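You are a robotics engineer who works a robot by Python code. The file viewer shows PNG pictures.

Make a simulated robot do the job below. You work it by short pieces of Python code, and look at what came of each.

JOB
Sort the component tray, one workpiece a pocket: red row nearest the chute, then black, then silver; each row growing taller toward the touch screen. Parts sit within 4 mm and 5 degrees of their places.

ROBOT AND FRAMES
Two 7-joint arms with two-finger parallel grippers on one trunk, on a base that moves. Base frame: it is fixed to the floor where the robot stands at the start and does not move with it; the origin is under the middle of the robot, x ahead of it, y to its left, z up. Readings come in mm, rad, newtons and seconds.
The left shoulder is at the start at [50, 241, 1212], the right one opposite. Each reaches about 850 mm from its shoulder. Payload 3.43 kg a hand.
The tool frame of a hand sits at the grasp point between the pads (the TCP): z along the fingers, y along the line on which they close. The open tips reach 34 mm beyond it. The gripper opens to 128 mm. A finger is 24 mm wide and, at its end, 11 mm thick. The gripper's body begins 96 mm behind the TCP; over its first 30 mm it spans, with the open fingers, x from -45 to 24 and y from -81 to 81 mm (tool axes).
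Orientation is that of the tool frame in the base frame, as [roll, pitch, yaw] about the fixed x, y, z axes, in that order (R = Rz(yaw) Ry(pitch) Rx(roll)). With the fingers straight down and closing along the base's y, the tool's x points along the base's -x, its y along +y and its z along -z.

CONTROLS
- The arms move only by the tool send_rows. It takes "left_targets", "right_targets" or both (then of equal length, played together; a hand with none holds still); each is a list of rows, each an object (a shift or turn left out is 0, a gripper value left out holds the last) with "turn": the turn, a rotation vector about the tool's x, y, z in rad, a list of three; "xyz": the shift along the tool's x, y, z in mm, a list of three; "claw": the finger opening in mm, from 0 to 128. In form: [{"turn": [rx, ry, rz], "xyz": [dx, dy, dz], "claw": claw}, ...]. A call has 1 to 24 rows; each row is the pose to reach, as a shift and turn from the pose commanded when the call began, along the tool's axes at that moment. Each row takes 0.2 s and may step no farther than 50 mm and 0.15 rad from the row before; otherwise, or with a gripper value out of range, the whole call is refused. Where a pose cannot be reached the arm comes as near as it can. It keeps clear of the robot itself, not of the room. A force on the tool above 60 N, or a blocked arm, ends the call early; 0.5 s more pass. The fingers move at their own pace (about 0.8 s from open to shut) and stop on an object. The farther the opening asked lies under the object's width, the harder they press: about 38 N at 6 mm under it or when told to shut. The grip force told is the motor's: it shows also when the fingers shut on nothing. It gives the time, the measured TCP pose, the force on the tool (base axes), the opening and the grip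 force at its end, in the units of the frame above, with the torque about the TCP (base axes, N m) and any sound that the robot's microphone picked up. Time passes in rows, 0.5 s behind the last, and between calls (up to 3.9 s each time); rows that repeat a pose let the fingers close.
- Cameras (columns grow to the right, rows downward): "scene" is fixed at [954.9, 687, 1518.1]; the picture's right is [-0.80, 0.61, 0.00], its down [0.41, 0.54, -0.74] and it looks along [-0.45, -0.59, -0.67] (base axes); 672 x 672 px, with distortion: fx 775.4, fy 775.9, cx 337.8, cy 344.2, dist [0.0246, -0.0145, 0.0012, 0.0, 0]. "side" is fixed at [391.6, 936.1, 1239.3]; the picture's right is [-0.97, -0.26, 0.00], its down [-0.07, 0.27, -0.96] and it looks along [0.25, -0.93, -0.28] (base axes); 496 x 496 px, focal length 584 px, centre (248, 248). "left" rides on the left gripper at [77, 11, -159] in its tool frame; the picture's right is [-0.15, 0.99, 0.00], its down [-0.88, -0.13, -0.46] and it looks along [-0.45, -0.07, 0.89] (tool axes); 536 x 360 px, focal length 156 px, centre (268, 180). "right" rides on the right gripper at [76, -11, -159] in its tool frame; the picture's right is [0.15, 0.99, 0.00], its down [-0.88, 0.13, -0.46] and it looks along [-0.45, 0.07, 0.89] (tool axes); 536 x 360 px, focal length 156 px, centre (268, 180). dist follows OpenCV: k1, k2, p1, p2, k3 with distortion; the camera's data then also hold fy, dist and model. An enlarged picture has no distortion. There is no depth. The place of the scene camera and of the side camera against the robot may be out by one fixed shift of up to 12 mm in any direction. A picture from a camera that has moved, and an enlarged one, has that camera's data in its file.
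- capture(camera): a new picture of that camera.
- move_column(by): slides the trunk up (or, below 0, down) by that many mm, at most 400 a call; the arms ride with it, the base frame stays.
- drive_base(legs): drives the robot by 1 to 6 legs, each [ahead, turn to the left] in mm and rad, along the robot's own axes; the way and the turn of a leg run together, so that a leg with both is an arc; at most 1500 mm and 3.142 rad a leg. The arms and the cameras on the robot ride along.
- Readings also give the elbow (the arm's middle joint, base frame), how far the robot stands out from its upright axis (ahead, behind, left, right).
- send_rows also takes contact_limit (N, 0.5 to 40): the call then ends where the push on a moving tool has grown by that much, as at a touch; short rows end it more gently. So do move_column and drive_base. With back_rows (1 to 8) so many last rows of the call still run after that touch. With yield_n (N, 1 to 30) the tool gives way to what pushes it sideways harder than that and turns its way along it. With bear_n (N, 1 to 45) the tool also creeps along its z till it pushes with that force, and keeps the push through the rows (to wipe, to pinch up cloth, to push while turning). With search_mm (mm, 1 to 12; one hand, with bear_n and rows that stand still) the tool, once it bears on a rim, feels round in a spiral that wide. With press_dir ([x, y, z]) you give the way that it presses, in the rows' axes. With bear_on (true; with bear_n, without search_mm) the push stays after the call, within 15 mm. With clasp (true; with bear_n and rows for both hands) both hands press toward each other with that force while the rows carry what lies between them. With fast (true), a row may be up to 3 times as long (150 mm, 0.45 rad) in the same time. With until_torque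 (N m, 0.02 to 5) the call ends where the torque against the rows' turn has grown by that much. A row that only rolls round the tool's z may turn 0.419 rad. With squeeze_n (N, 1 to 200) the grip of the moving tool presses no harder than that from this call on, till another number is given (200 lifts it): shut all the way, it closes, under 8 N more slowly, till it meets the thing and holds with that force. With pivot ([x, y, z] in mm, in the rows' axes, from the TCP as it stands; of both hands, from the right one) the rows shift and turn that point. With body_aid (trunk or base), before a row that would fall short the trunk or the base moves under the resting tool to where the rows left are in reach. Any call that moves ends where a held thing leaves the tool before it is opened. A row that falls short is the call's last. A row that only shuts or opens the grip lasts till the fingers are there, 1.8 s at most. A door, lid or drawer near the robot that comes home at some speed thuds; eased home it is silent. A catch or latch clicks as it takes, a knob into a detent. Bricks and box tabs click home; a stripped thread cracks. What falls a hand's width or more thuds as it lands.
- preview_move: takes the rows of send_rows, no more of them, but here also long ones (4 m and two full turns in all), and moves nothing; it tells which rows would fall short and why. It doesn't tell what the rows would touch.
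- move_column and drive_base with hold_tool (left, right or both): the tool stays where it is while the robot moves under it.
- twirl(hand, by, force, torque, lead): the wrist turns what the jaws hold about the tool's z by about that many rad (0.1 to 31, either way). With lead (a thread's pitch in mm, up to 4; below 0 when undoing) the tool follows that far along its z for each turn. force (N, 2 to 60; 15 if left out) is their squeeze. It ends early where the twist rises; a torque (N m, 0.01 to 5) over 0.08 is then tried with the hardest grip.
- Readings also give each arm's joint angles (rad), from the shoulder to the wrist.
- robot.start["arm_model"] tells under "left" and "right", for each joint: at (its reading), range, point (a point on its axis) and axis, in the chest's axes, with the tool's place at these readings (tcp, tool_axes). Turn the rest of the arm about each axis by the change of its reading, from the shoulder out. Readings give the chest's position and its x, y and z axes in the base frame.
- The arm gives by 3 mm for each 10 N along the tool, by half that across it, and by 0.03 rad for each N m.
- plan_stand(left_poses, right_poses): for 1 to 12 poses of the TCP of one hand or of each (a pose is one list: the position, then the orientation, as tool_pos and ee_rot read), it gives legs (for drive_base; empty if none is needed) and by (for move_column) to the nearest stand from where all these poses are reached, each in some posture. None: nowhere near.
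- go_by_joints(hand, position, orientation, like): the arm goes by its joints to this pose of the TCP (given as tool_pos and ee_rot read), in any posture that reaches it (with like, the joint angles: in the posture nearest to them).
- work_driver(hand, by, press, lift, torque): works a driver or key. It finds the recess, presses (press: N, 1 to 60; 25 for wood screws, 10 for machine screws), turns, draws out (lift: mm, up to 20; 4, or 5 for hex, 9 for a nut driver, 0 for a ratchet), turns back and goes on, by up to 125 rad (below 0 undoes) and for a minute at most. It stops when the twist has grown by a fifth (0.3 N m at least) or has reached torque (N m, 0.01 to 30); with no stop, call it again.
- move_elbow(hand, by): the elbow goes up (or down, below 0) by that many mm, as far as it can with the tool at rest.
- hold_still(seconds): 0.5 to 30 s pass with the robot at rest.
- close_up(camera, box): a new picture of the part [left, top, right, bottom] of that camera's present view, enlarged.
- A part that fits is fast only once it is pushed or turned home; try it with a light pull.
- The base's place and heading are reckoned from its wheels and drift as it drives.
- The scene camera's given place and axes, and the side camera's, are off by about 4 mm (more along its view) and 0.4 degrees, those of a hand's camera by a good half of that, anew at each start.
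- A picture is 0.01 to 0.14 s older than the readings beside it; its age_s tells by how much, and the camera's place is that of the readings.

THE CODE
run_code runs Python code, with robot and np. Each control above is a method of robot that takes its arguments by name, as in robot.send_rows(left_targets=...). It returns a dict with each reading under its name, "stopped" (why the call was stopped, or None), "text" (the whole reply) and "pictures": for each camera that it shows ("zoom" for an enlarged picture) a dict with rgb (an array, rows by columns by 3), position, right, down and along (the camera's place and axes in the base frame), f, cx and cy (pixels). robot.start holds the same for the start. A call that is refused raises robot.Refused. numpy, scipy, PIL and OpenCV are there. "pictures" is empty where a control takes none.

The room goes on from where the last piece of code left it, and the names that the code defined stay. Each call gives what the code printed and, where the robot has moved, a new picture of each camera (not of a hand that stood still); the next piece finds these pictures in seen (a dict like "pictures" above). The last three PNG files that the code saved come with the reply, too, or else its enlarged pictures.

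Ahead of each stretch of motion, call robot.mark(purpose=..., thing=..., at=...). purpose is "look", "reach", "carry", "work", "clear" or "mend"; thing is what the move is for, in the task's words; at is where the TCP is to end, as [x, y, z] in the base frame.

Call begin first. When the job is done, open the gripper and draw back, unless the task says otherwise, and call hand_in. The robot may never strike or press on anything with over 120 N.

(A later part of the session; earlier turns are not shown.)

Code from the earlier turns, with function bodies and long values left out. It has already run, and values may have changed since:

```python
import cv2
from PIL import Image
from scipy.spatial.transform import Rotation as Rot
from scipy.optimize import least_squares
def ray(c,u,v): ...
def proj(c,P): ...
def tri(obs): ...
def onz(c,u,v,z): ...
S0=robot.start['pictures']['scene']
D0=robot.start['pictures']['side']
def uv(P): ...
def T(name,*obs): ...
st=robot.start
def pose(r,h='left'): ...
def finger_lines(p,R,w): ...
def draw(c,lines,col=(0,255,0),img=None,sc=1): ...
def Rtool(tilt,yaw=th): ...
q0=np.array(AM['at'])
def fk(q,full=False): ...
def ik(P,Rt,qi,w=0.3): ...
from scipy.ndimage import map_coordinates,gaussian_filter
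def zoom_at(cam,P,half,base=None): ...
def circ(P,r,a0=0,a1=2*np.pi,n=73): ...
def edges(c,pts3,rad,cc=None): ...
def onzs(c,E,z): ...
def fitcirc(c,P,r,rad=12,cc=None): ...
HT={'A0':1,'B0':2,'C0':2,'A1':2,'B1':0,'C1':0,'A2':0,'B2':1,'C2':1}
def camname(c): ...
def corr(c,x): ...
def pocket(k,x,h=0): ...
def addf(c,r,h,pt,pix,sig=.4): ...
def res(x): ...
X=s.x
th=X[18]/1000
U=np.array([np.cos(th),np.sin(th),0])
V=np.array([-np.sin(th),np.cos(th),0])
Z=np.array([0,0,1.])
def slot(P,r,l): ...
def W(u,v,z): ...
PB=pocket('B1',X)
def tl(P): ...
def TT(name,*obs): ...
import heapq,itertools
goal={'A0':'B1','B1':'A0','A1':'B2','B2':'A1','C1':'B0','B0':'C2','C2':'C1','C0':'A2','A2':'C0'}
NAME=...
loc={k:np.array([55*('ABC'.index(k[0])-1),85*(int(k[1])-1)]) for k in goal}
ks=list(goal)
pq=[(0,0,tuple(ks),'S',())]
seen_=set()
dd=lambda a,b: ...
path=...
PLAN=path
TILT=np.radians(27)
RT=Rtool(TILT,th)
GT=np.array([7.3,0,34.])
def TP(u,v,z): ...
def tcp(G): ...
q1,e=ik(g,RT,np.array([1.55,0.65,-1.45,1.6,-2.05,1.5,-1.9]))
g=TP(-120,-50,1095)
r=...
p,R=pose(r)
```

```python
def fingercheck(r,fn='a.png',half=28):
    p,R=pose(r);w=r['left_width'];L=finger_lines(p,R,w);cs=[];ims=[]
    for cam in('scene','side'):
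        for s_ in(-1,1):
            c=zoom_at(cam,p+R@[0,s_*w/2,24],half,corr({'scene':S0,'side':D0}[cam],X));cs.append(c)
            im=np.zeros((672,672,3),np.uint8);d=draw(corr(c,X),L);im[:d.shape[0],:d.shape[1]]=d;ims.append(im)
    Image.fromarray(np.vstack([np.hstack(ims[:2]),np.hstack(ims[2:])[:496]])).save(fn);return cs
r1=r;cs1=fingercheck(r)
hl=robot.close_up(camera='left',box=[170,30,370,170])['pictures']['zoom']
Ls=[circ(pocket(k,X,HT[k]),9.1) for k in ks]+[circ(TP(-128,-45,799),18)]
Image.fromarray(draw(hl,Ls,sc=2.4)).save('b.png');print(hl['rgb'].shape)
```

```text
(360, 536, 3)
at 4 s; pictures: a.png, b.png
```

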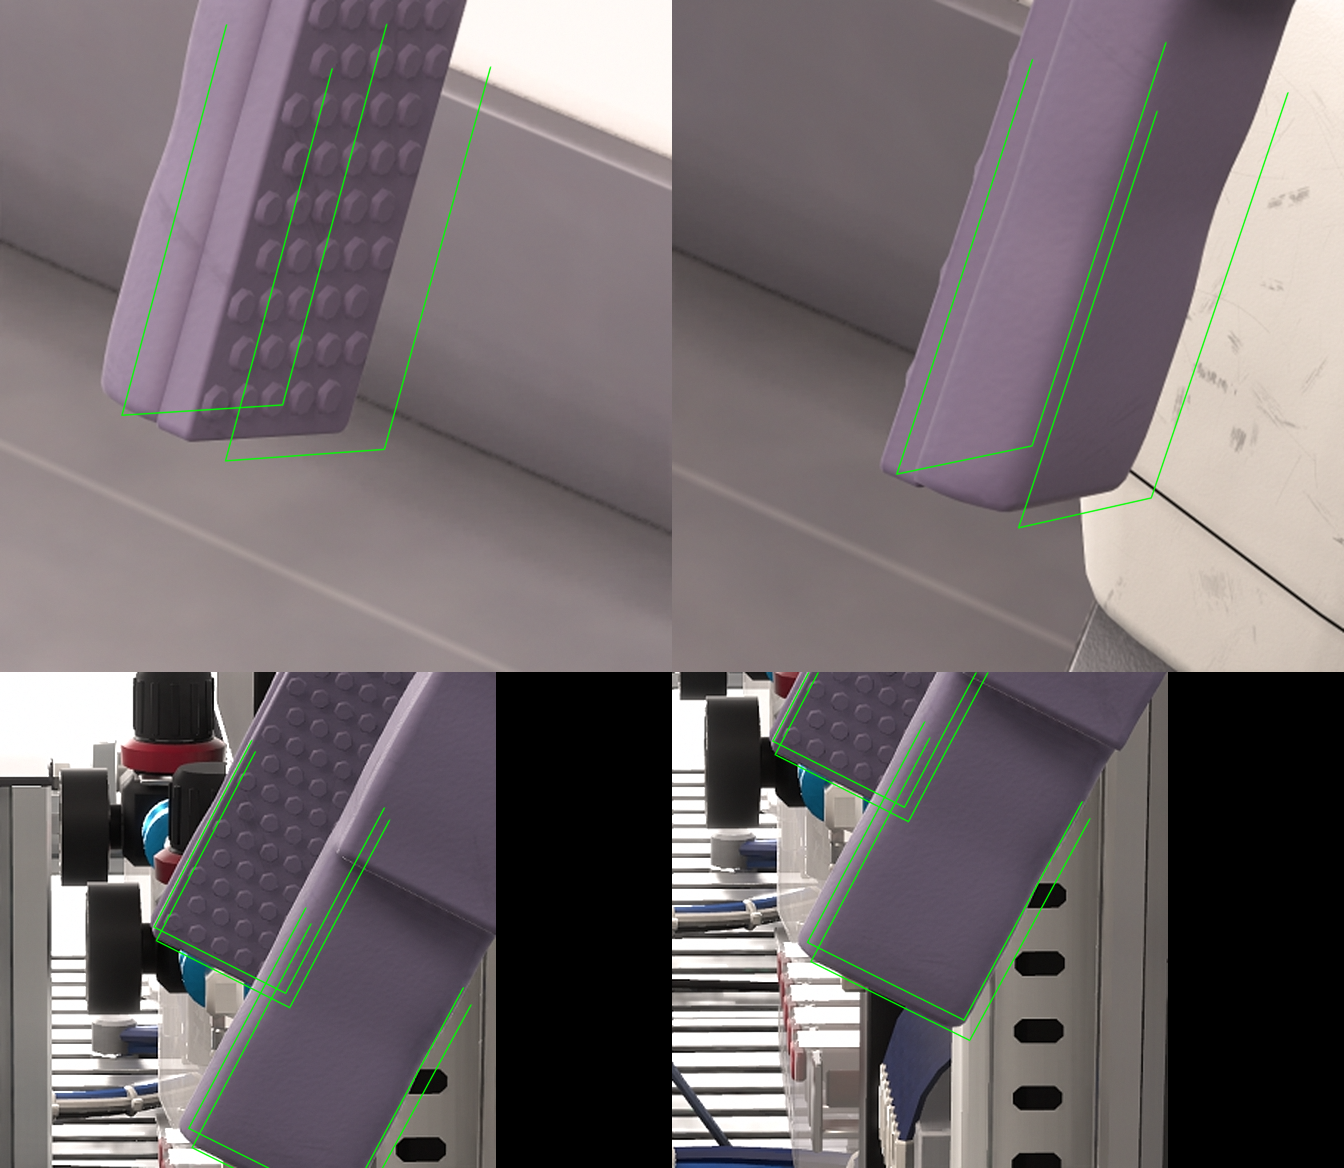

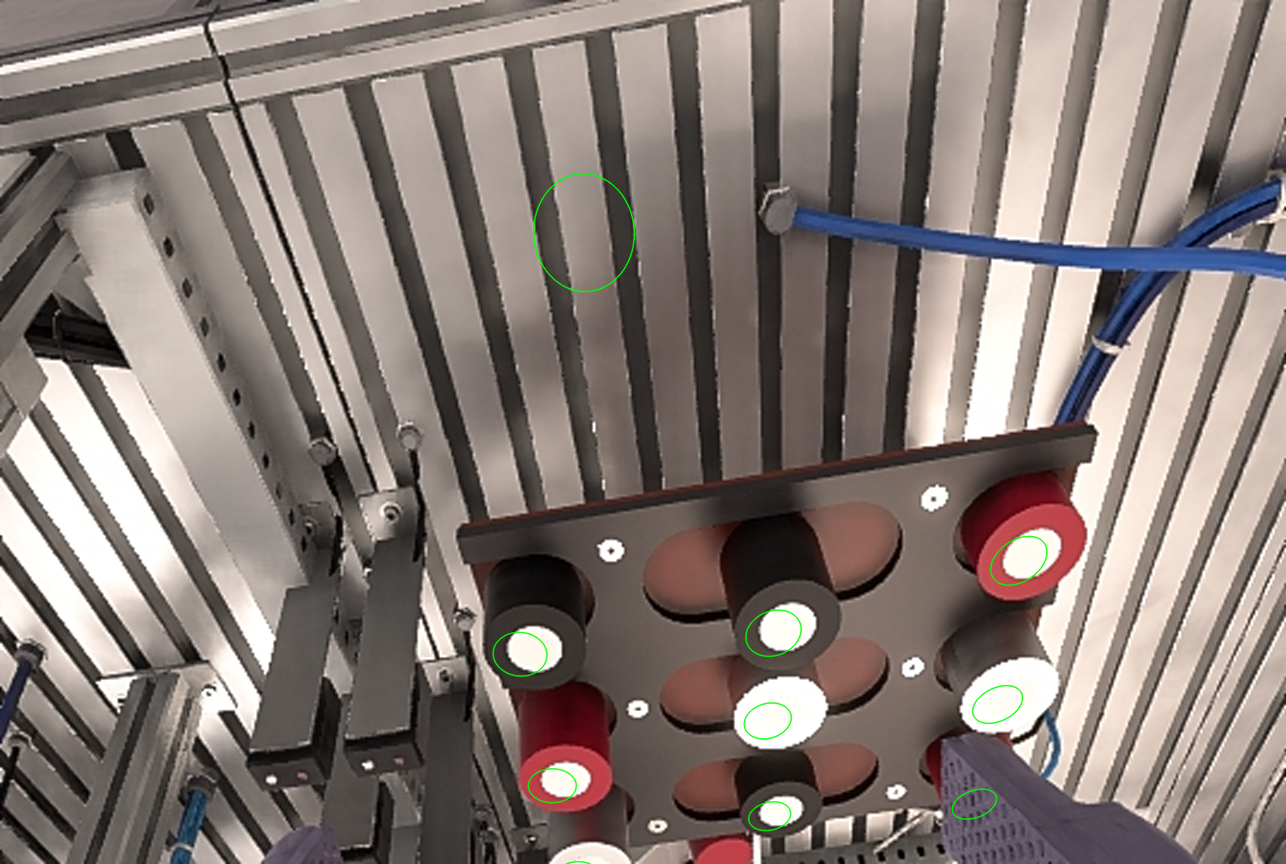

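```python
CMD=g.copy();loc['T']=np.array([-128,-52])
def send(pts,claws=None,**kw):
    global CMD,r
    rows=[]
    for i,P in enumerate(pts):
        row={'xyz':[float(a) for a in RT.T@(P-CMD)]}
        if claws is not None and claws[i] is not None: row['claw']=float(claws[i])
        rows.append(row)
    r=robot.send_rows(left_targets=rows,**kw)
    p,R=pose(r)
    if r['stopped']: print('STOPPED',r['stopped']);CMD=p.copy()
    else: CMD=np.array(pts[-1],float)
    print('t',r['clock'],'G',tl(p+R@GT),'cmd',tl(CMD+RT@GT),'rot',np.round(Rot.from_matrix(R@RT.T).as_rotvec(),3),'F',r['left_contact_force'],'w',r['left_width'],r['left_gripper_force'])
    return r
def resample(path,step=28,nmin=3):
    path=np.array(path);s=np.r_[0,np.cumsum(np.linalg.norm(np.diff(path,axis=0),axis=1))]
    n=max(nmin,int(np.ceil(s[-1]/step)));t=np.arange(1,n+1)/n;t=.45*t+.55*(3*t*t-2*t**3)
    return [np.array([np.interp(a*s[-1],s,path[:,j]) for j in range(3)]) for a in t]
def bez(*P,n=40):
    out=[]
    for t in np.linspace(0,1,n):
        Q=np.array(P,float)
        while len(Q)>1: Q=Q[:-1]*(1-t)+Q[1:]*t
        out.append(Q[0])
    return out
OFF=np.array([1.0,-2.5,0.3])
def aim(u,v,z): return tcp(TP(u-OFF[0],v-OFF[1],z-OFF[2]))
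e=aim(*loc['A0'],940)
pts=resample(bez(CMD,e+Z*70,e),22)
send(pts,[54]*len(pts))
r2=r;cs2=fingercheck(r,half=34)
hl=zoom_at('left',pocket('A0',X,1),45,r['pictures']['left']);Image.fromarray(draw(hl,Ls+finger_lines(*pose(r),r['left_width']),sc=2)).save('b.png')
```

```text
t 5.9 G [-56.73 -83.04 936.83] cmd [-56.  -82.5 939.7] rot [-0.001 -0.004  0.003] F [0.3, -0.7, 0.4] w 53.5 0.0
Traceback (most recent call last):
  File "code17", line 33, in <module>
    hl=zoom_at('left',pocket('A0',X,1),45,r['pictures']['left']);Image.fromarray(draw(hl,Ls+finger_lines(*pose(r),r['left_width']),sc=2)).save('b.png')
                                          ~~~~~~~~~~~~~^^^^^^^^
KeyError: 'left'
at 6 s; pictures: scene, left, side, a.png
```

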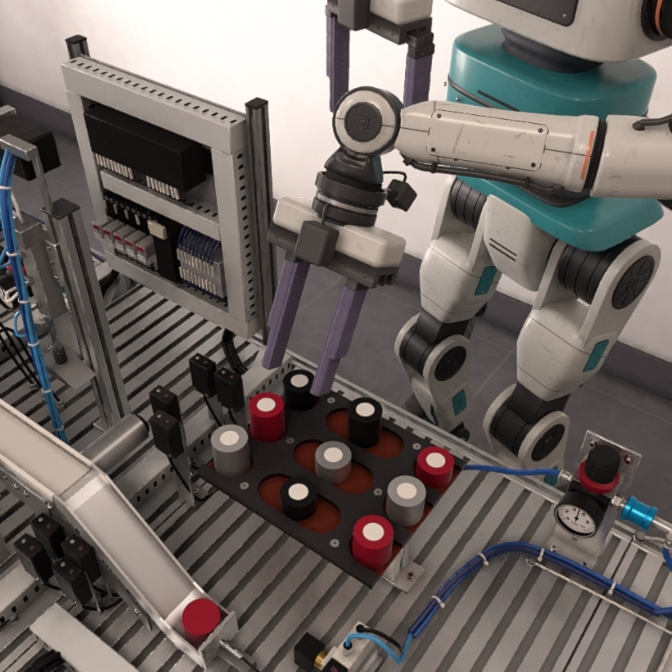

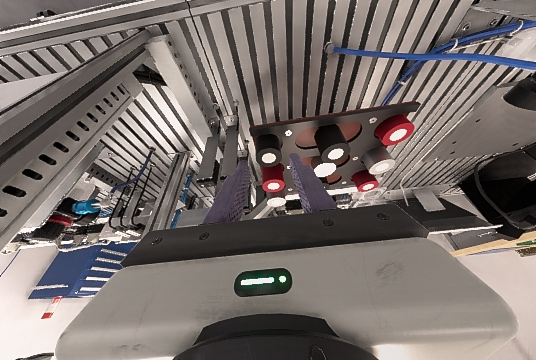

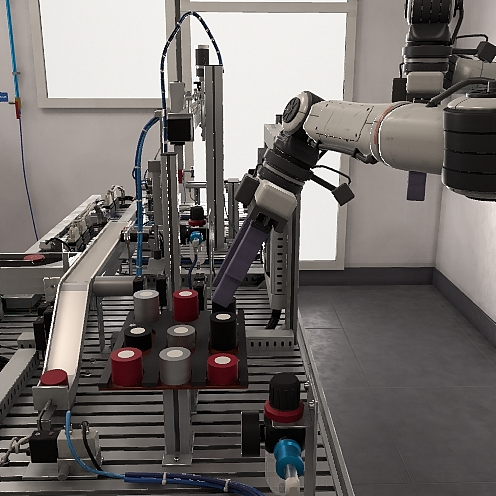

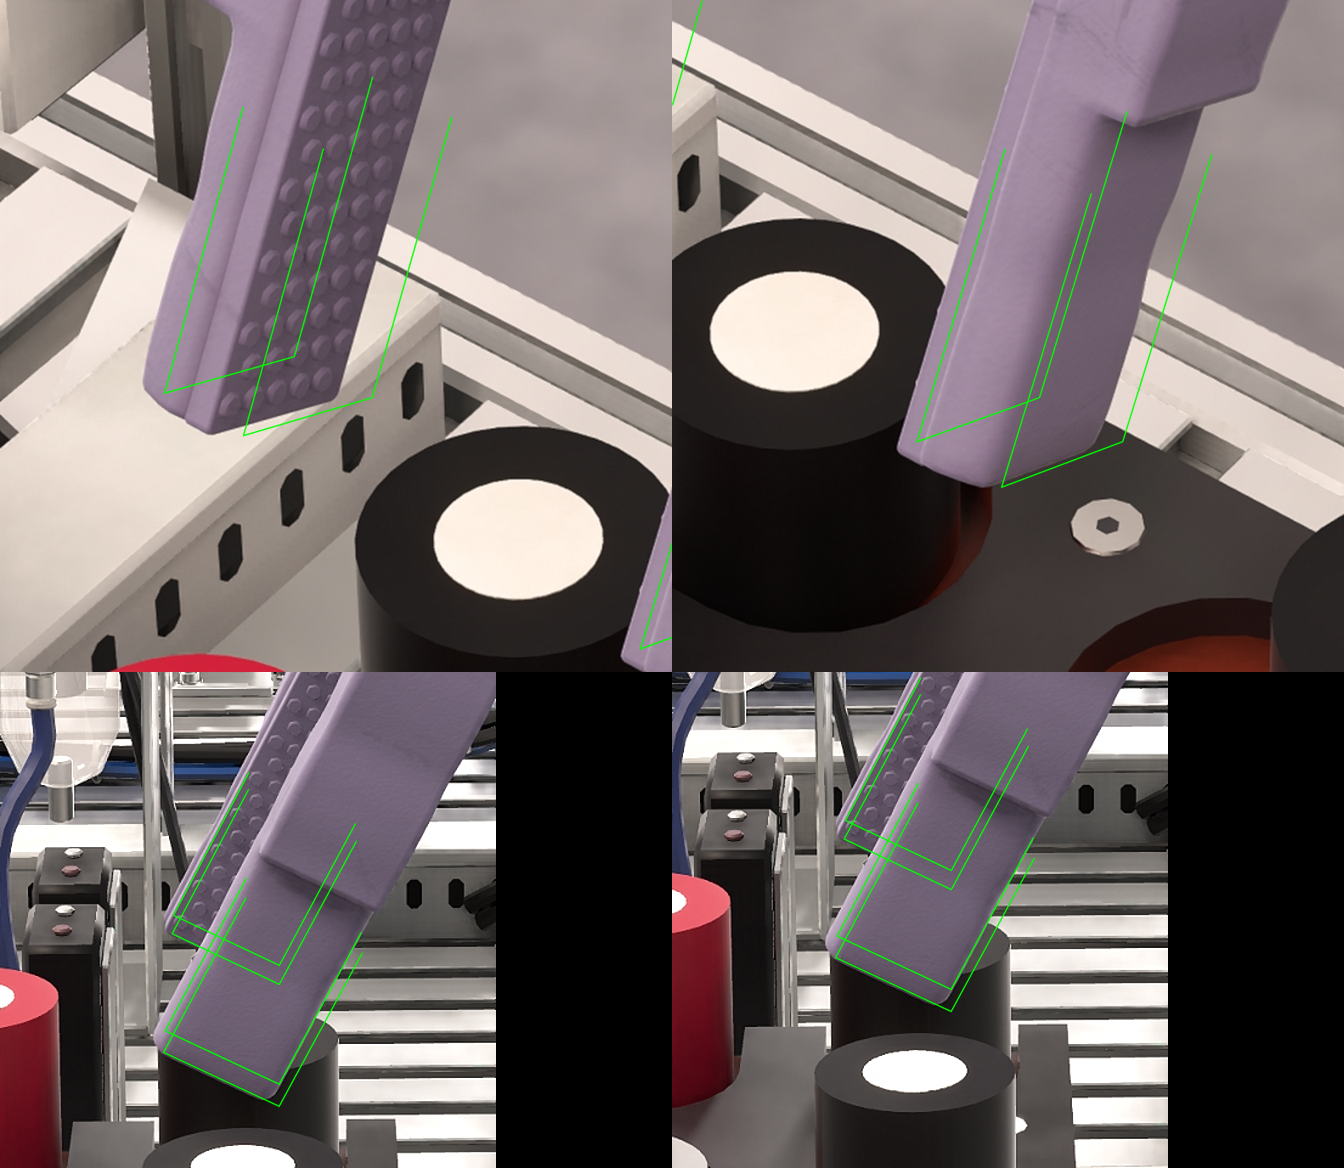

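```python
print(r['text']);c=robot.capture(camera='left');print(c.keys());print(c['text'])
print(c['pictures']['left']['position'],seen['left']['position'])
p,R=pose(st);CAMT=R.T@(st['pictures']['left']['position']-p);print(CAMT)
p,R=pose(r);print(p+R@CAMT)
cs2b=fingercheck(r,half=34)
hl=zoom_at('left',pocket('A0',X,1),45,seen['left']);Image.fromarray(draw(hl,Ls+finger_lines(*pose(r),r['left_width']),sc=2)).save('b.png')
```

```text
clock: 5.9
left_tool_pos: [614.3, 200.1, 970.4]
left_ee_rot: [-3.139, 0.475, -2.846]
left_contact_force: [0.3, -0.7, 0.4]
left_torque: [0.03, 0.01, 0.01]
left_width: 53.5
left_gripper_force: 0.0
left_joint angles: [1.445, 0.595, -1.489, 1.529, -2.122, 1.421, -1.885]
left_elbow: [317.3, 398.3, 1179.5]
right_tool_pos: [373.3, 8.3, 1100.3]
right_ee_rot: [3.14, -0.001, 3.141]
right_contact_force: [0.5, -0.2, 0.0]
right_torque: [-0.01, 0.0, -0.02]
right_width: 127.8
right_gripper_force: 0.0
right_joint angles: [1.653, 0.18, -1.265, 1.731, -1.435, 1.871, -1.557]
right_elbow: [360.4, -279.8, 1242.7]
left joints allow a turn about the tool's z of: [1.222, -5.411]
trunk travel left (down, up): [-383.0, 18.0]
robot x, y, heading: [-1.5, 0.5, -0.002]
stands out: [650.0, 280.0, 463.0, 333.0]
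chest position: [-1.0, 0.1, 1212.9]
chest axes: [[1.0, 0.0, 0.0001], [0.0, 1.0, -0.0001], [-0.0001, 0.0001, 1.0]]
dict_keys(['stopped', 'text', 'taken', 'pictures'])
taken
[ 475.9  171.4 1077.8] [ 475.9  171.4 1077.8]
[  76.75242904   11.13957987 -158.91675304]
[ 476.12606336  170.09940796 1076.59551644]
at 6 s; pictures: a.png, b.png
```

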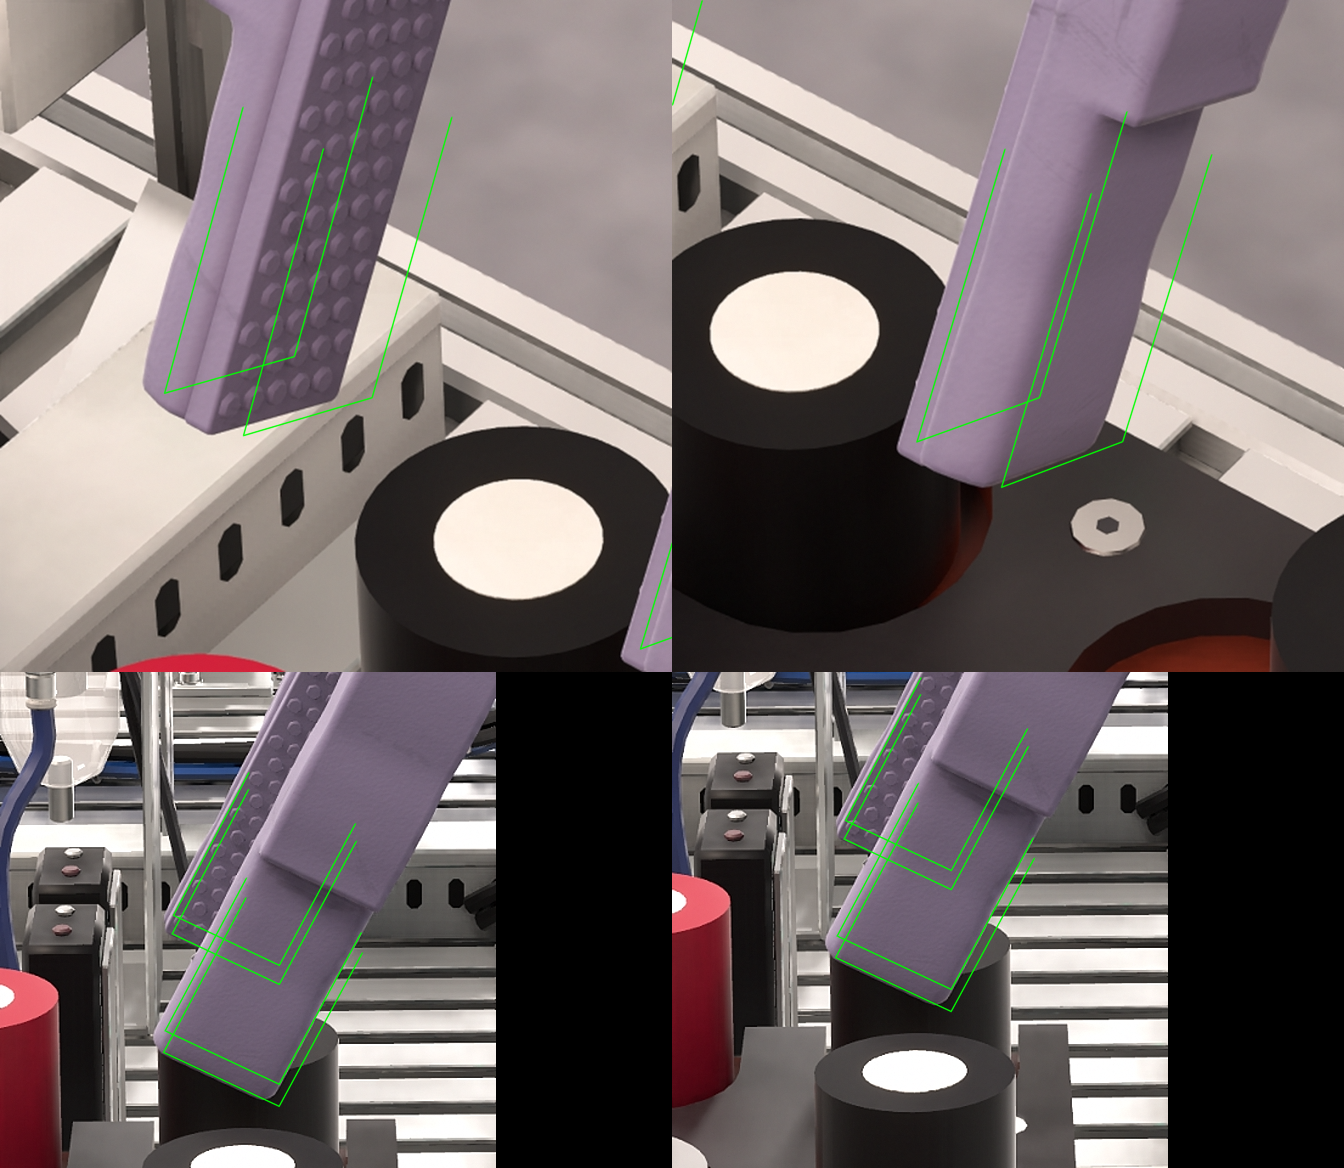

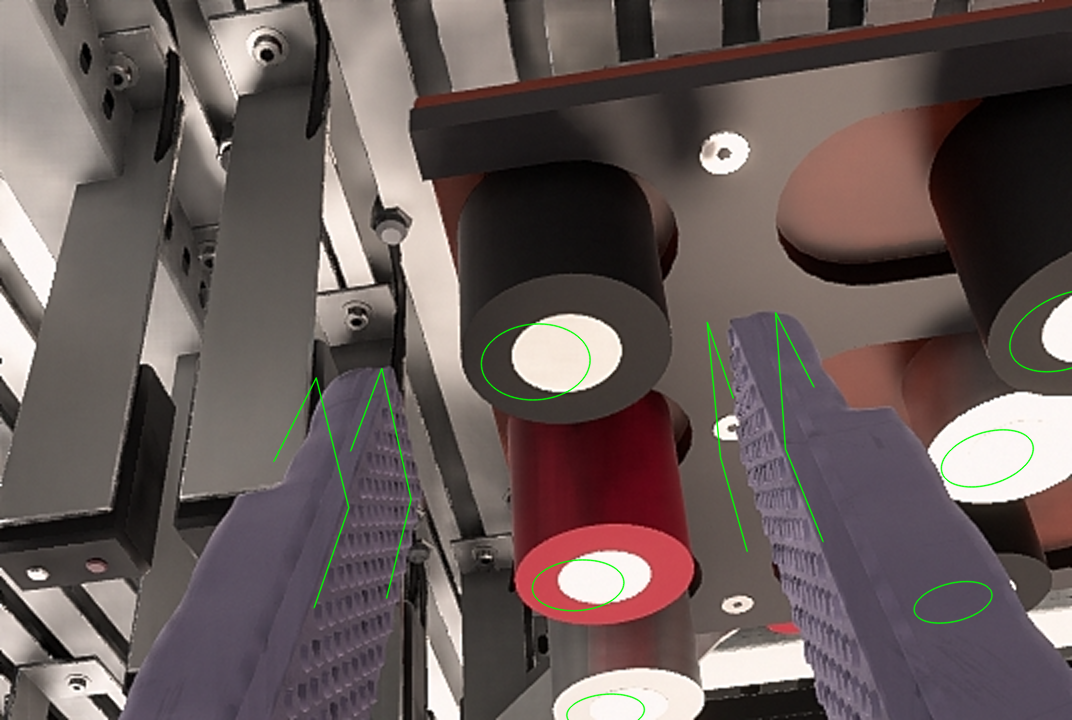

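```python
p,R=pose(st);c=st['pictures']['left'];CAMR=R.T@np.stack([c['right'],c['down'],c['along']],1)
def settled():
    c=robot.capture(camera='left')['pictures']['left']
    R=Rot.from_matrix(np.stack([c['right'],c['down'],c['along']],1)@CAMR.T).as_matrix();p=c['position']-R@CAMT
    return p,R,c
p,R,c=settled();print('settled',tl(p+R@GT),np.round(Rot.from_matrix(R@RT.T).as_rotvec(),4))
Pf,e_=tri([(corr(cs2b[0],X),210,436),(corr(cs2b[2],X),164,930-672)]);print(tl(Pf)-tl(p+R@[-12,-27,34]),e_)
e=aim(*loc['A0'],915)
pts=[CMD+(e-CMD)*a for a in(.35,.7,.92,1)]+[e]
send(pts,[None]*4+[28])
```

```text
settled [-57.19 -81.61 937.36] [-0.0024  0.      0.0035]
[ 2.15 -4.35 -1.  ] [0.09202452872244662, 0.09202452872248791]
t 7.5 G [-55.82 -82.79 912.73] cmd [-56.  -82.5 914.7] rot [-0.001 -0.004  0.003] F [-0.5, 0.5, -0.8] w 34.0 23.0
at 8 s; pictures: scene, left, side
```

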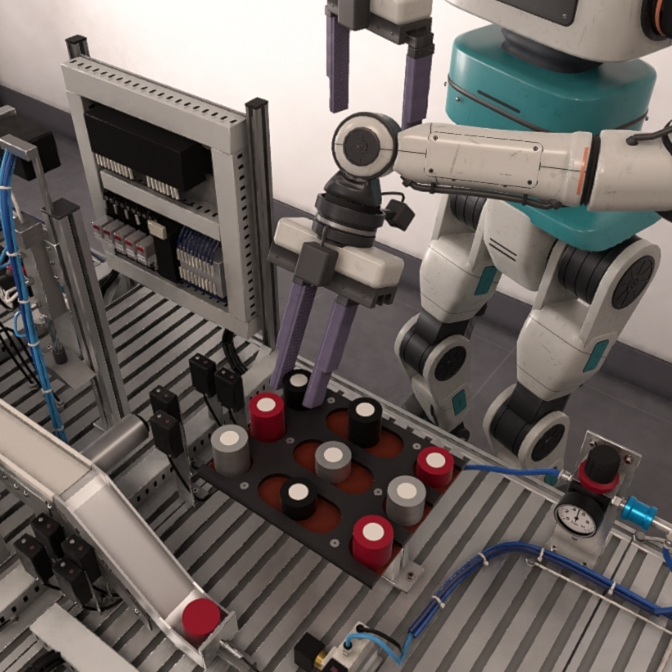

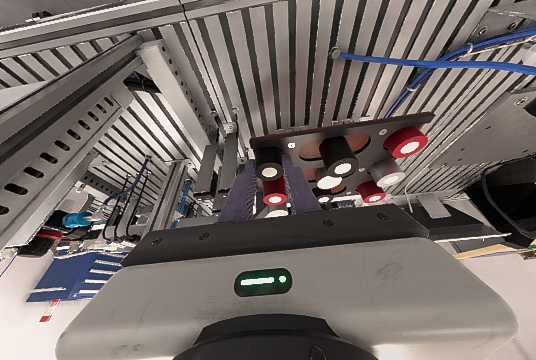

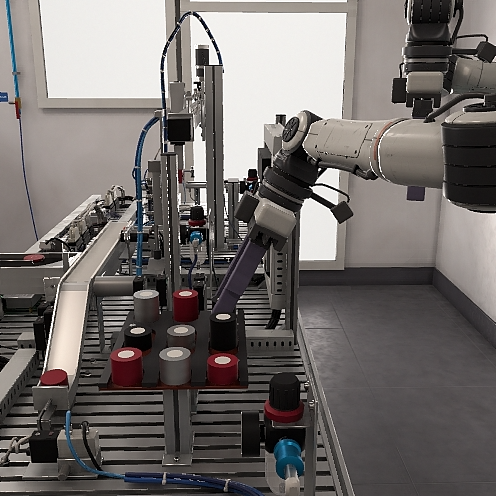

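```python
HH=[22.6,31.7,40.8];ZF=901.0;RAD=17.85
def purple(c):
    a=cv2.GaussianBlur(c['rgb'],(0,0),1.5).astype(float)
    m=(a[...,2]>a[...,1]*1.08+2)&(a[...,2]>a[...,0]*0.97)&(a[...,0]>a[...,1])&(a[...,2]>40)
    m=cv2.morphologyEx(m.astype(np.uint8),cv2.MORPH_OPEN,np.ones((5,5),np.uint8))
    return cv2.dilate(m,np.ones((11,11),np.uint8))>0
def measure(P,h,fn='a.png',extra=[],zsig=3.):
    """P: guess of the top centre. returns fitted top centre"""
    P=np.array(P,float);Pg=P.copy()
    cs=[zoom_at('scene',P-Z*h/2,50,corr(S0,X)),zoom_at('side',P-Z*h/2,38,corr(D0,X))]
    ccs=[corr(c,X) for c in cs];ms=[purple(c) for c in cs]
    def curves(P,i):
        cc=ccs[i];d=cc['position']-P;a=np.arctan2(d[1],d[0]);b=np.arccos(RAD/np.hypot(*d[:2]))
        L=[circ(P,9.15,n=60),circ(P-Z*.2,RAD,n=90)]
        for s_ in(-1,1):
            e=P+RAD*np.array([np.cos(a+s_*b),np.sin(a+s_*b),0]);L.append(np.linspace(e-Z*2,e-Z*(h-7),16))
        return L
    # coarse search on the gradient picture
    gs=[]
    for c,m in zip(cs,ms):
        a=gaussian_filter(np.sqrt(c['rgb'].astype(np.float32)),(2,2,0));gx=np.gradient(a,axis=1);gy=np.gradient(a,axis=0);gx[m]=0;gy[m]=0;gs.append((gx,gy))
    base=[]
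    for i in(0,1):
        L=curves(P,i);q=[proj(ccs[i],l) for l in L];n=np.vstack([np.gradient(a,axis=0)[:,::-1]*[1,-1] for a in q]);n/=np.linalg.norm(n,axis=1)[:,None]
        base.append((np.vstack(q),n))
    best=(-1,None)
    for du in np.arange(-4,4.1,.8):
      for dv in np.arange(-4,4.1,.8):
        for dz in np.arange(-3.2,3.3,.8):
            Q=P+U*du+V*dv+Z*dz;sc=0
            for i in(0,1):
                q,n=base[i];q=np.clip(np.round(q+proj(ccs[i],Q)-proj(ccs[i],P)).astype(int),0,cs[i]['rgb'].shape[0]-1)
                gg=np.linalg.norm(gs[i][0][q[:,1],q[:,0]]*n[:,:1]+gs[i][1][q[:,1],q[:,0]]*n[:,1:],axis=1);sc+=np.minimum(gg,.6).sum()
            if sc>best[0]: best=(sc,Q)
    P=best[1]
    for rad in(6,3):
        ob=[]
        for i in(0,1):
            for j,l in enumerate(curves(P,i)):
                E,g_=edges(cs[i],l,rad,ccs[i]);q=proj(ccs[i],l);n=np.gradient(q,axis=0)[:,::-1]*[1,-1];n/=np.linalg.norm(n,axis=1)[:,None]
                Ei=np.clip(E.round().astype(int),0,ms[i].shape[0]-1);ok=(~ms[i][Ei[:,1],Ei[:,0]])&(g_>3);ob.append((i,j,E,n,ok))
        def f(Q):
            C=[curves(Q,0),curves(Q,1)]
            return np.concatenate([((proj(ccs[i],C[i][j])-E)*n).sum(1)[ok] for i,j,E,n,ok in ob]+[[(Q[2]-Pg[2])/zsig]])
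        s=least_squares(f,P,loss='cauchy',f_scale=.7);P=s.x
    ims=[draw(ccs[i],curves(P,i)+[circ(P-Z*h,RAD)]+extra) for i in(0,1)]
    if fn: Image.fromarray(np.hstack([ims[0],cv2.resize(ims[1],(672,672),interpolation=cv2.INTER_CUBIC)])).save(fn)
    t=tl(P);print('  piece u,v,bottom',t[0],t[1],round(t[2]-h,2),'res',round(float(np.median(abs(s.fun))),2),len(s.fun))
    return P
p,R,c=settled();print('settled',tl(p+R@GT),np.round(Rot.from_matrix(R@RT.T).as_rotvec(),4))
Pm=measure(pocket('A0',X,1),HH[1],extra=finger_lines(p+U*1.5-V*3.3,R,35))
hl=zoom_at('left',pocket('A0',X,1),40,c);Image.fromarray(draw(hl,[],sc=2)).save('b.png')
```

```text
settled [-56.91 -81.93 913.21] [-0.0019 -0.0002  0.0027]
  piece u,v,bottom -54.87 -85.74 901.02 res 0.71 165
at 8 s; pictures: a.png, b.png
```

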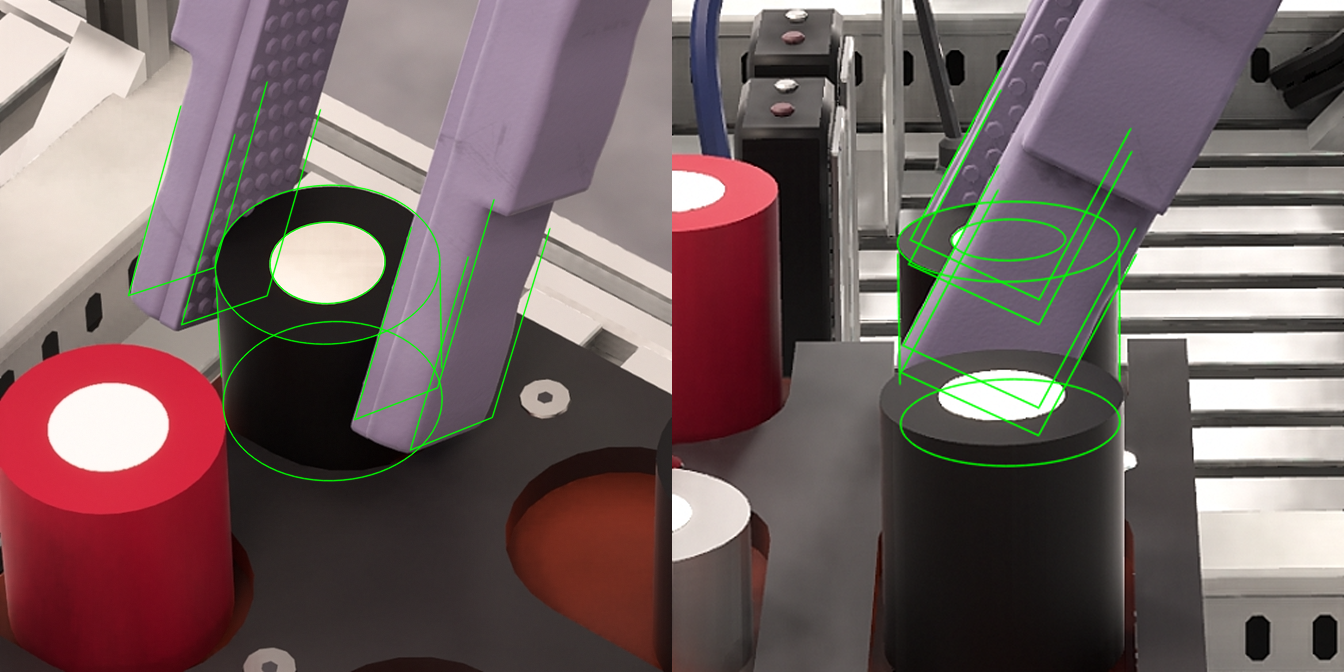

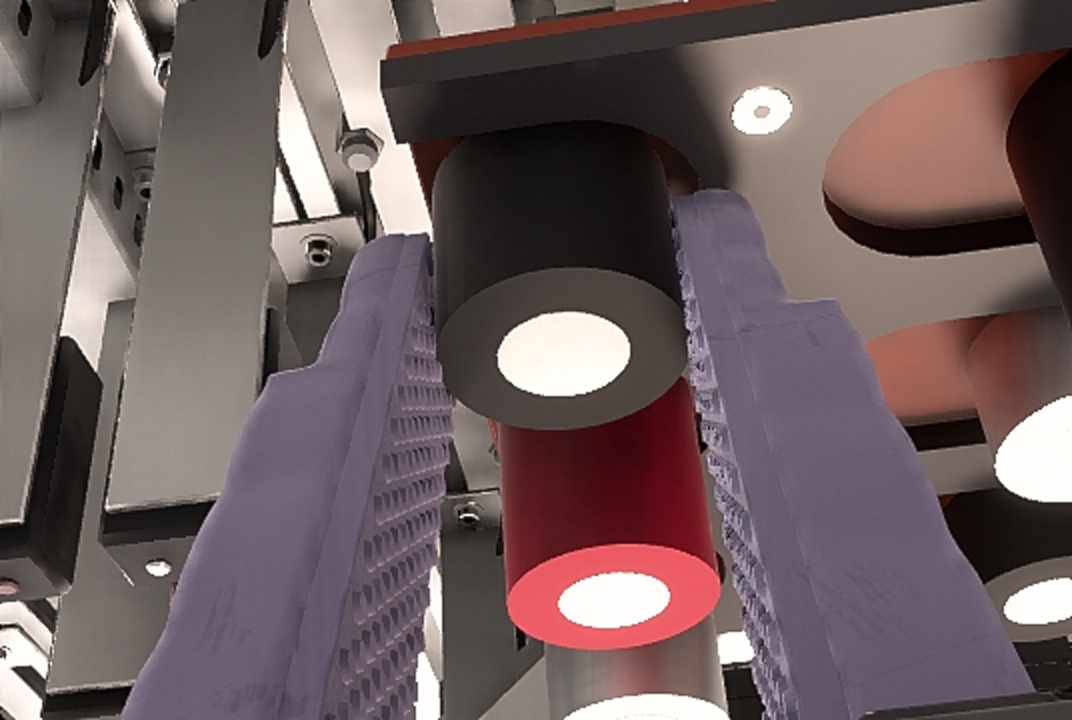

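```python
OFF=np.array([1.0,-3.2,-2.1]);loc['T']=np.array([-128,-62]);gh=11.6
e=aim(*loc['T'],806+gh)
robot.mark(purpose='carry',thing=NAME['A0'],at=[float(a) for a in e-Z*7])
a=CMD.copy();top=a[2]+26
m=(a+e)/2;m[2]=top;e1=e.copy();e1[2]=top
path=[a]+bez(a+Z*10,a+Z*26,m)+bez(m,e1,e1-Z*22)+[e]
pts=[a+Z*3]+resample(path,17)
print([tuple(tl(q+RT@GT)) for q in pts[:8]])
send(pts)
send([CMD-Z*d for d in(2,4,6,8,10)],contact_limit=4)
p,R,c=settled();print('settled',tl(p+R@GT))
hl=zoom_at('left',p+R@GT,60,c);Image.fromarray(draw(hl,[],sc=2)).save('b.png')
```

```text
[(np.float64(-56.0), np.float64(-82.5), np.float64(917.7)), (np.float64(-56.0), np.float64(-82.5), np.float64(923.67)), (np.float64(-60.89), np.float64(-80.91), np.float64(934.26)), (np.float64(-74.29), np.float64(-76.56), np.float64(939.33)), (np.float64(-90.64), np.float64(-71.26), np.float64(940.69)), (np.float64(-108.43), np.float64(-65.48), np.float64(939.33)), (np.float64(-124.98), np.float64(-60.1), np.float64(930.87)), (np.float64(-129.0), np.float64(-58.8), np.float64(911.86))]
t 10.8 G [-129.12  -59.59  819.43] cmd [-129.   -58.8  819.7] rot [-0.003 -0.005  0.002] F [-1.0, 0.2, 0.0] w 33.4 37.5
t 12.1 G [-129.23  -58.19  809.91] cmd [-129.   -58.8  809.7] rot [ 0.    -0.002  0.004] F [-0.4, 0.1, -1.1] w 33.4 36.9
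settled [-127.82  -57.1   810.97]
at 12 s; pictures: scene, left, side, b.png
```

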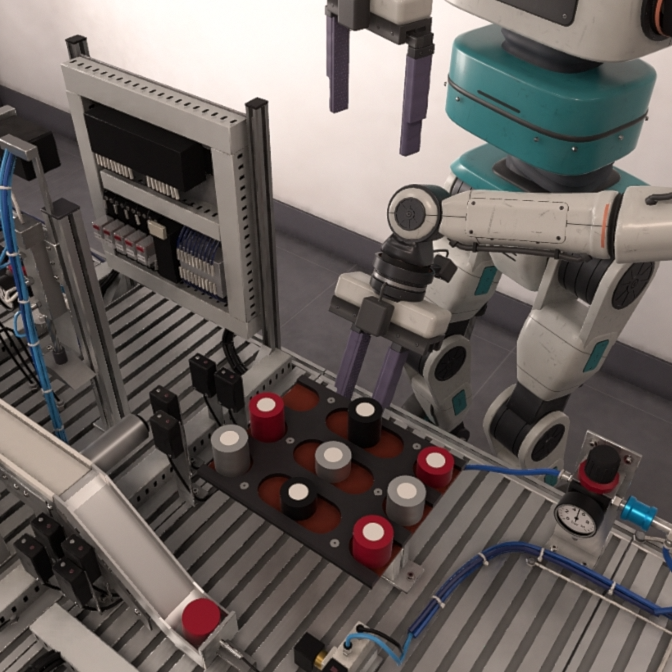

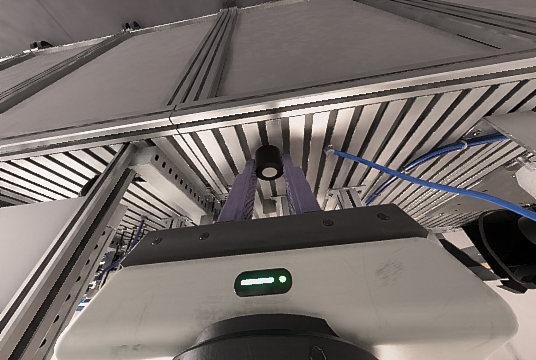

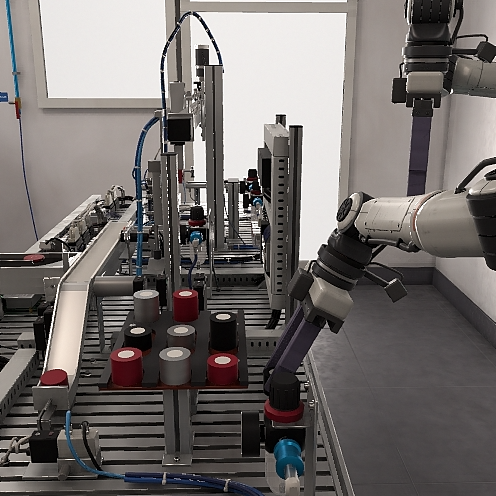

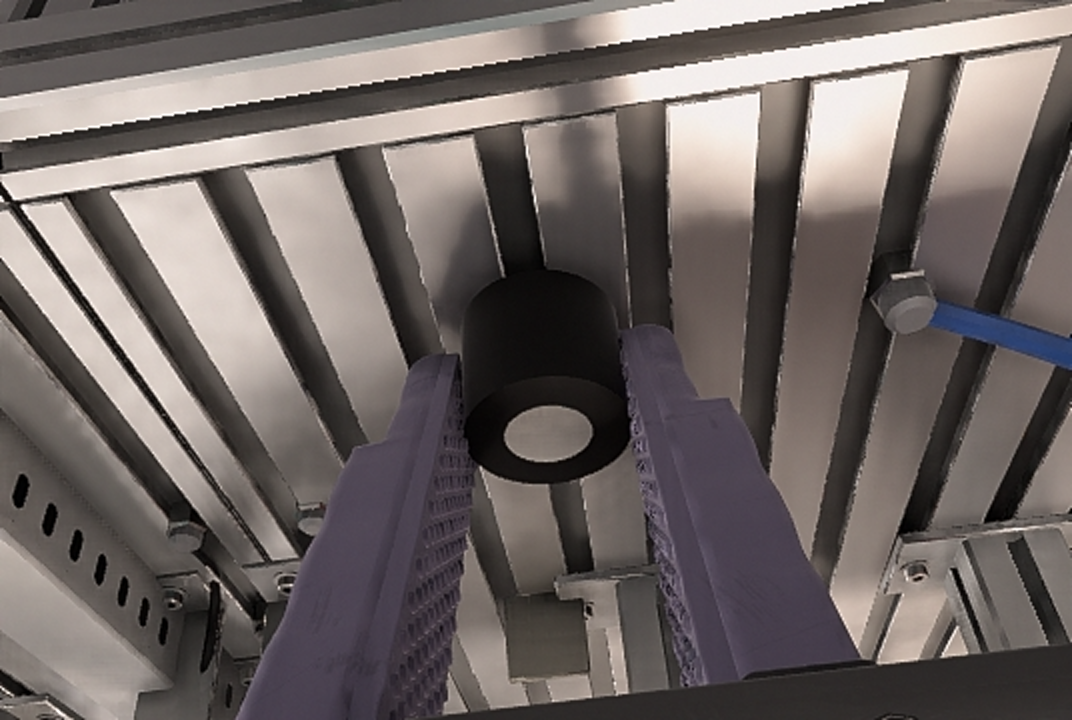

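```python
send([CMD-Z*d for d in(1.5,3,4.5,6)],contact_limit=4)
print(r['text'][:400])
p,R,c=settled();print('settled',tl(p+R@GT))
hl=zoom_at('left',p+R@GT,60,c);Image.fromarray(draw(hl,[],sc=2)).save('b.png')
```

```text
STOPPED stopped in row 3 (left hand): the force on the tool changed by as much as was asked; the commanded pose now lies on the row's line, as far along as the tool got
t 13.2 G [-129.52  -58.54  809.87] cmd [-129.44  -58.36  809.89] rot [-0.005  0.001 -0.001] F [0.4, 0.0, -0.1] w 33.4 37.0
clock: 13.2
left_tool_pos: [537.7, 202.8, 843.5]
left_ee_rot: [-3.136, 0.469, -2.848]
left_contact_force: [0.4, 0.0, -0.1]
left_torque: [-0.02, 0.0, 0.01]
left_width: 33.4
left_gripper_force: 37.0
left_joint angles: [1.216, 0.691, -1.618, 1.747, -2.377, 1.297, -1.628]
left_elbow: [283.6, 422.1, 1124.5]
right_tool_pos: [373.3, 8.2, 1100.3]
right_ee_rot: [3.14, -0.001, 3.141]
right_contact_force: [0
settled [-128.04  -57.38  811.  ]
at 13 s; pictures: scene, side, b.png
```

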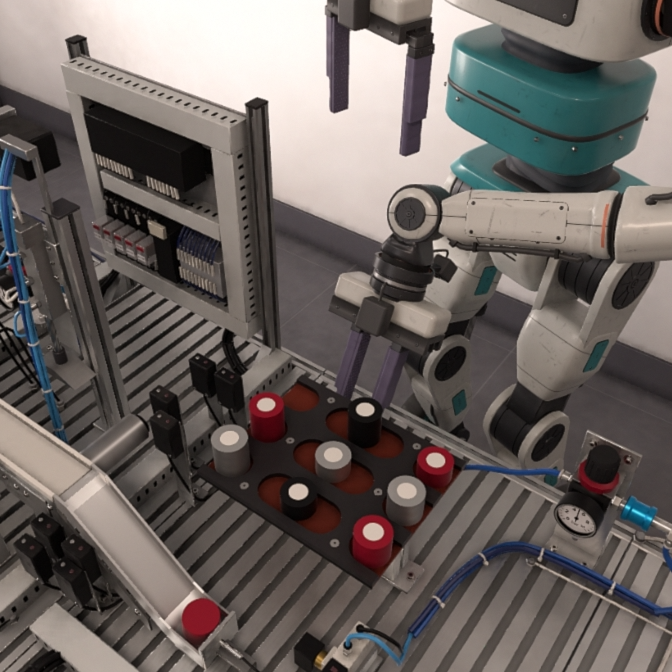

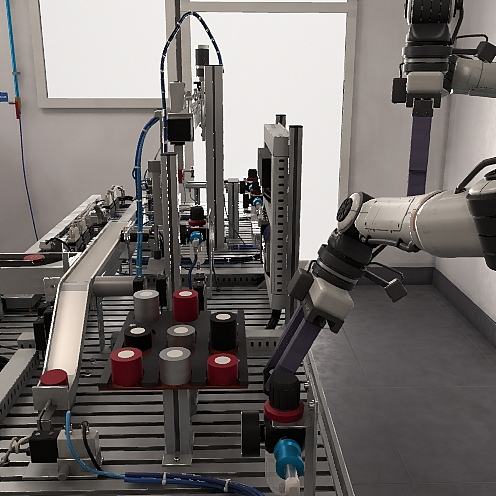

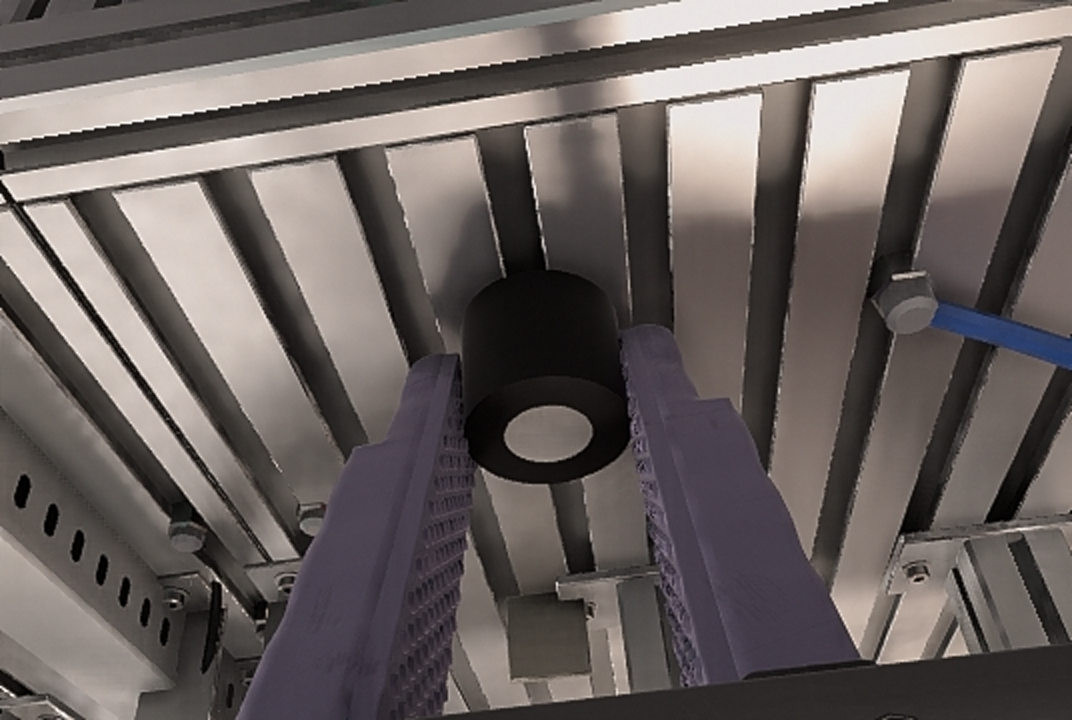

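```python
CMD=tcp(TP(-129,-58.8,809.8));CMD_T=CMD.copy()
def send(pts,claws=None,**kw):
    global CMD,r
    rows=[]
    for i,P in enumerate(pts):
        row={'xyz':[float(a) for a in RT.T@(P-CMD)]}
        if claws is not None and claws[i] is not None: row['claw']=float(claws[i])
        rows.append(row)
    r=robot.send_rows(left_targets=rows,**kw)
    p,R=pose(r)
    if r['stopped']:
        print('STOPPED',r['stopped']);d=pts[-1]-(pts[-2] if len(pts)>1 else CMD);d=d/max(np.linalg.norm(d),1e-6);CMD=pts[-1]+d*((p-pts[-1])@d)
    else: CMD=np.array(pts[-1],float)
    print('t',r['clock'],'G',tl(p+RT@GT),'cmd',tl(CMD+RT@GT),'rot',np.round(Rot.from_matrix(R@RT.T).as_rotvec(),3),'F',r['left_contact_force'],'w',r['left_width'],r['left_gripper_force'],[l for l in r['text'].split('\n') if 'sound' in l or 'heard' in l or 'short' in l])
    return r
WHERE={k:k for k in ks};WHERE['A0']='T'
def arc(a,e,ztop,rad=22,step=19):
    top=ztop-(RT@GT)[2];a1=a.copy();a1[2]=top;e1=e.copy();e1[2]=top;d=e1-a1;L=np.linalg.norm(d);d/=L;rh=min(L/2,32)
    path=[a]+bez(a1-Z*min(rad,top-a[2]-.1),a1,a1+d*rh*.999)+bez(e1-d*rh*.999,e1,e1-Z*min(rad,top-e[2]-.1))+[e]
    return resample(path,step)
def clearance(pts,w,held=None,gh=0,skip=()):
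    P=np.array([CMD]+list(pts)+[pts[-1]]*3);t=np.arange(len(P))*.2;tt=np.arange(0,t[-1],.02)
    Q=np.stack([np.interp(tt,t,P[:,j]) for j in range(3)],1)
    for i in range(1,len(Q)): Q[i]=Q[i-1]+(Q[i]-Q[i-1])*.02/.15
    F=np.array([[x,s*(w/2+y),z] for x in(-12,-6,0,6,12) for s in(-1,1) for y in(0,11) for z in(34,24,14,4,-10)])@RT.T
    if held: F=np.vstack([F,circ(RT@GT-Z*gh,18,n=24)])
    A=(Q[:,None,:]+F[None]+U*OFF[0]+V*OFF[1]+Z*OFF[2]).reshape(-1,3);out={}
    for k,l in WHERE.items():
        if k==held: continue
        c=TP(*loc[l],(798.5 if l=='T' else ZF)+HH[HT[k]])
        out[l]=round(float(np.hypot(np.maximum(np.hypot(*(A-c)[:,:2].T)-18,0),np.maximum(A[:,2]-c[2],0)).min()),1)
    return sorted(out.items(),key=lambda a:a[1])[:4]
OFF=np.array([1.0,-3.2,-1.0]);OPEN=54
e=aim(*loc['B1'],911)
pts=arc(CMD,e+Z*2,964,step=21)+[e]
cl=clearance(pts,OPEN);print(cl,len(pts));assert cl[0][1]>5
robot.mark(purpose='clear',thing=NAME['A0'],at=[float(a) for a in CMD])
send([CMD],[OPEN])
robot.mark(purpose='reach',thing=NAME['B1'],at=[float(a) for a in e])
send(pts)
p,R,c=settled();print('settled',tl(p+R@GT))
Pm=measure(pocket('B1',X,0),HH[0],extra=finger_lines(CMD+U*OFF[0]+V*OFF[1]+Z*OFF[2],RT,r['left_width']))
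hl=zoom_at('left',p+R@GT,45,c);Image.fromarray(draw(hl,[],sc=2)).save('b.png')
```

```text
[('B1', 8.8), ('T', 9.0), ('A1', 18.7), ('B0', 27.5)] 17
t 13.7 G [-129.54  -58.33  809.79] cmd [-129.   -58.8  809.8] rot [-0.005  0.001 -0.001] F [0.5, -0.8, -0.4] w 54.3 0.2 []
t 17.6 G [ -1.64   3.17 912.89] cmd [ -1.    3.2 912. ] rot [-0.002 -0.001  0.002] F [-0.4, 0.1, 0.3] w 54.3 0.1 []
settled [ -1.84   4.46 914.35]
  piece u,v,bottom -2.27 -1.43 898.11 res 0.35 208
at 18 s; pictures: scene, left, side, a.png, b.png
```

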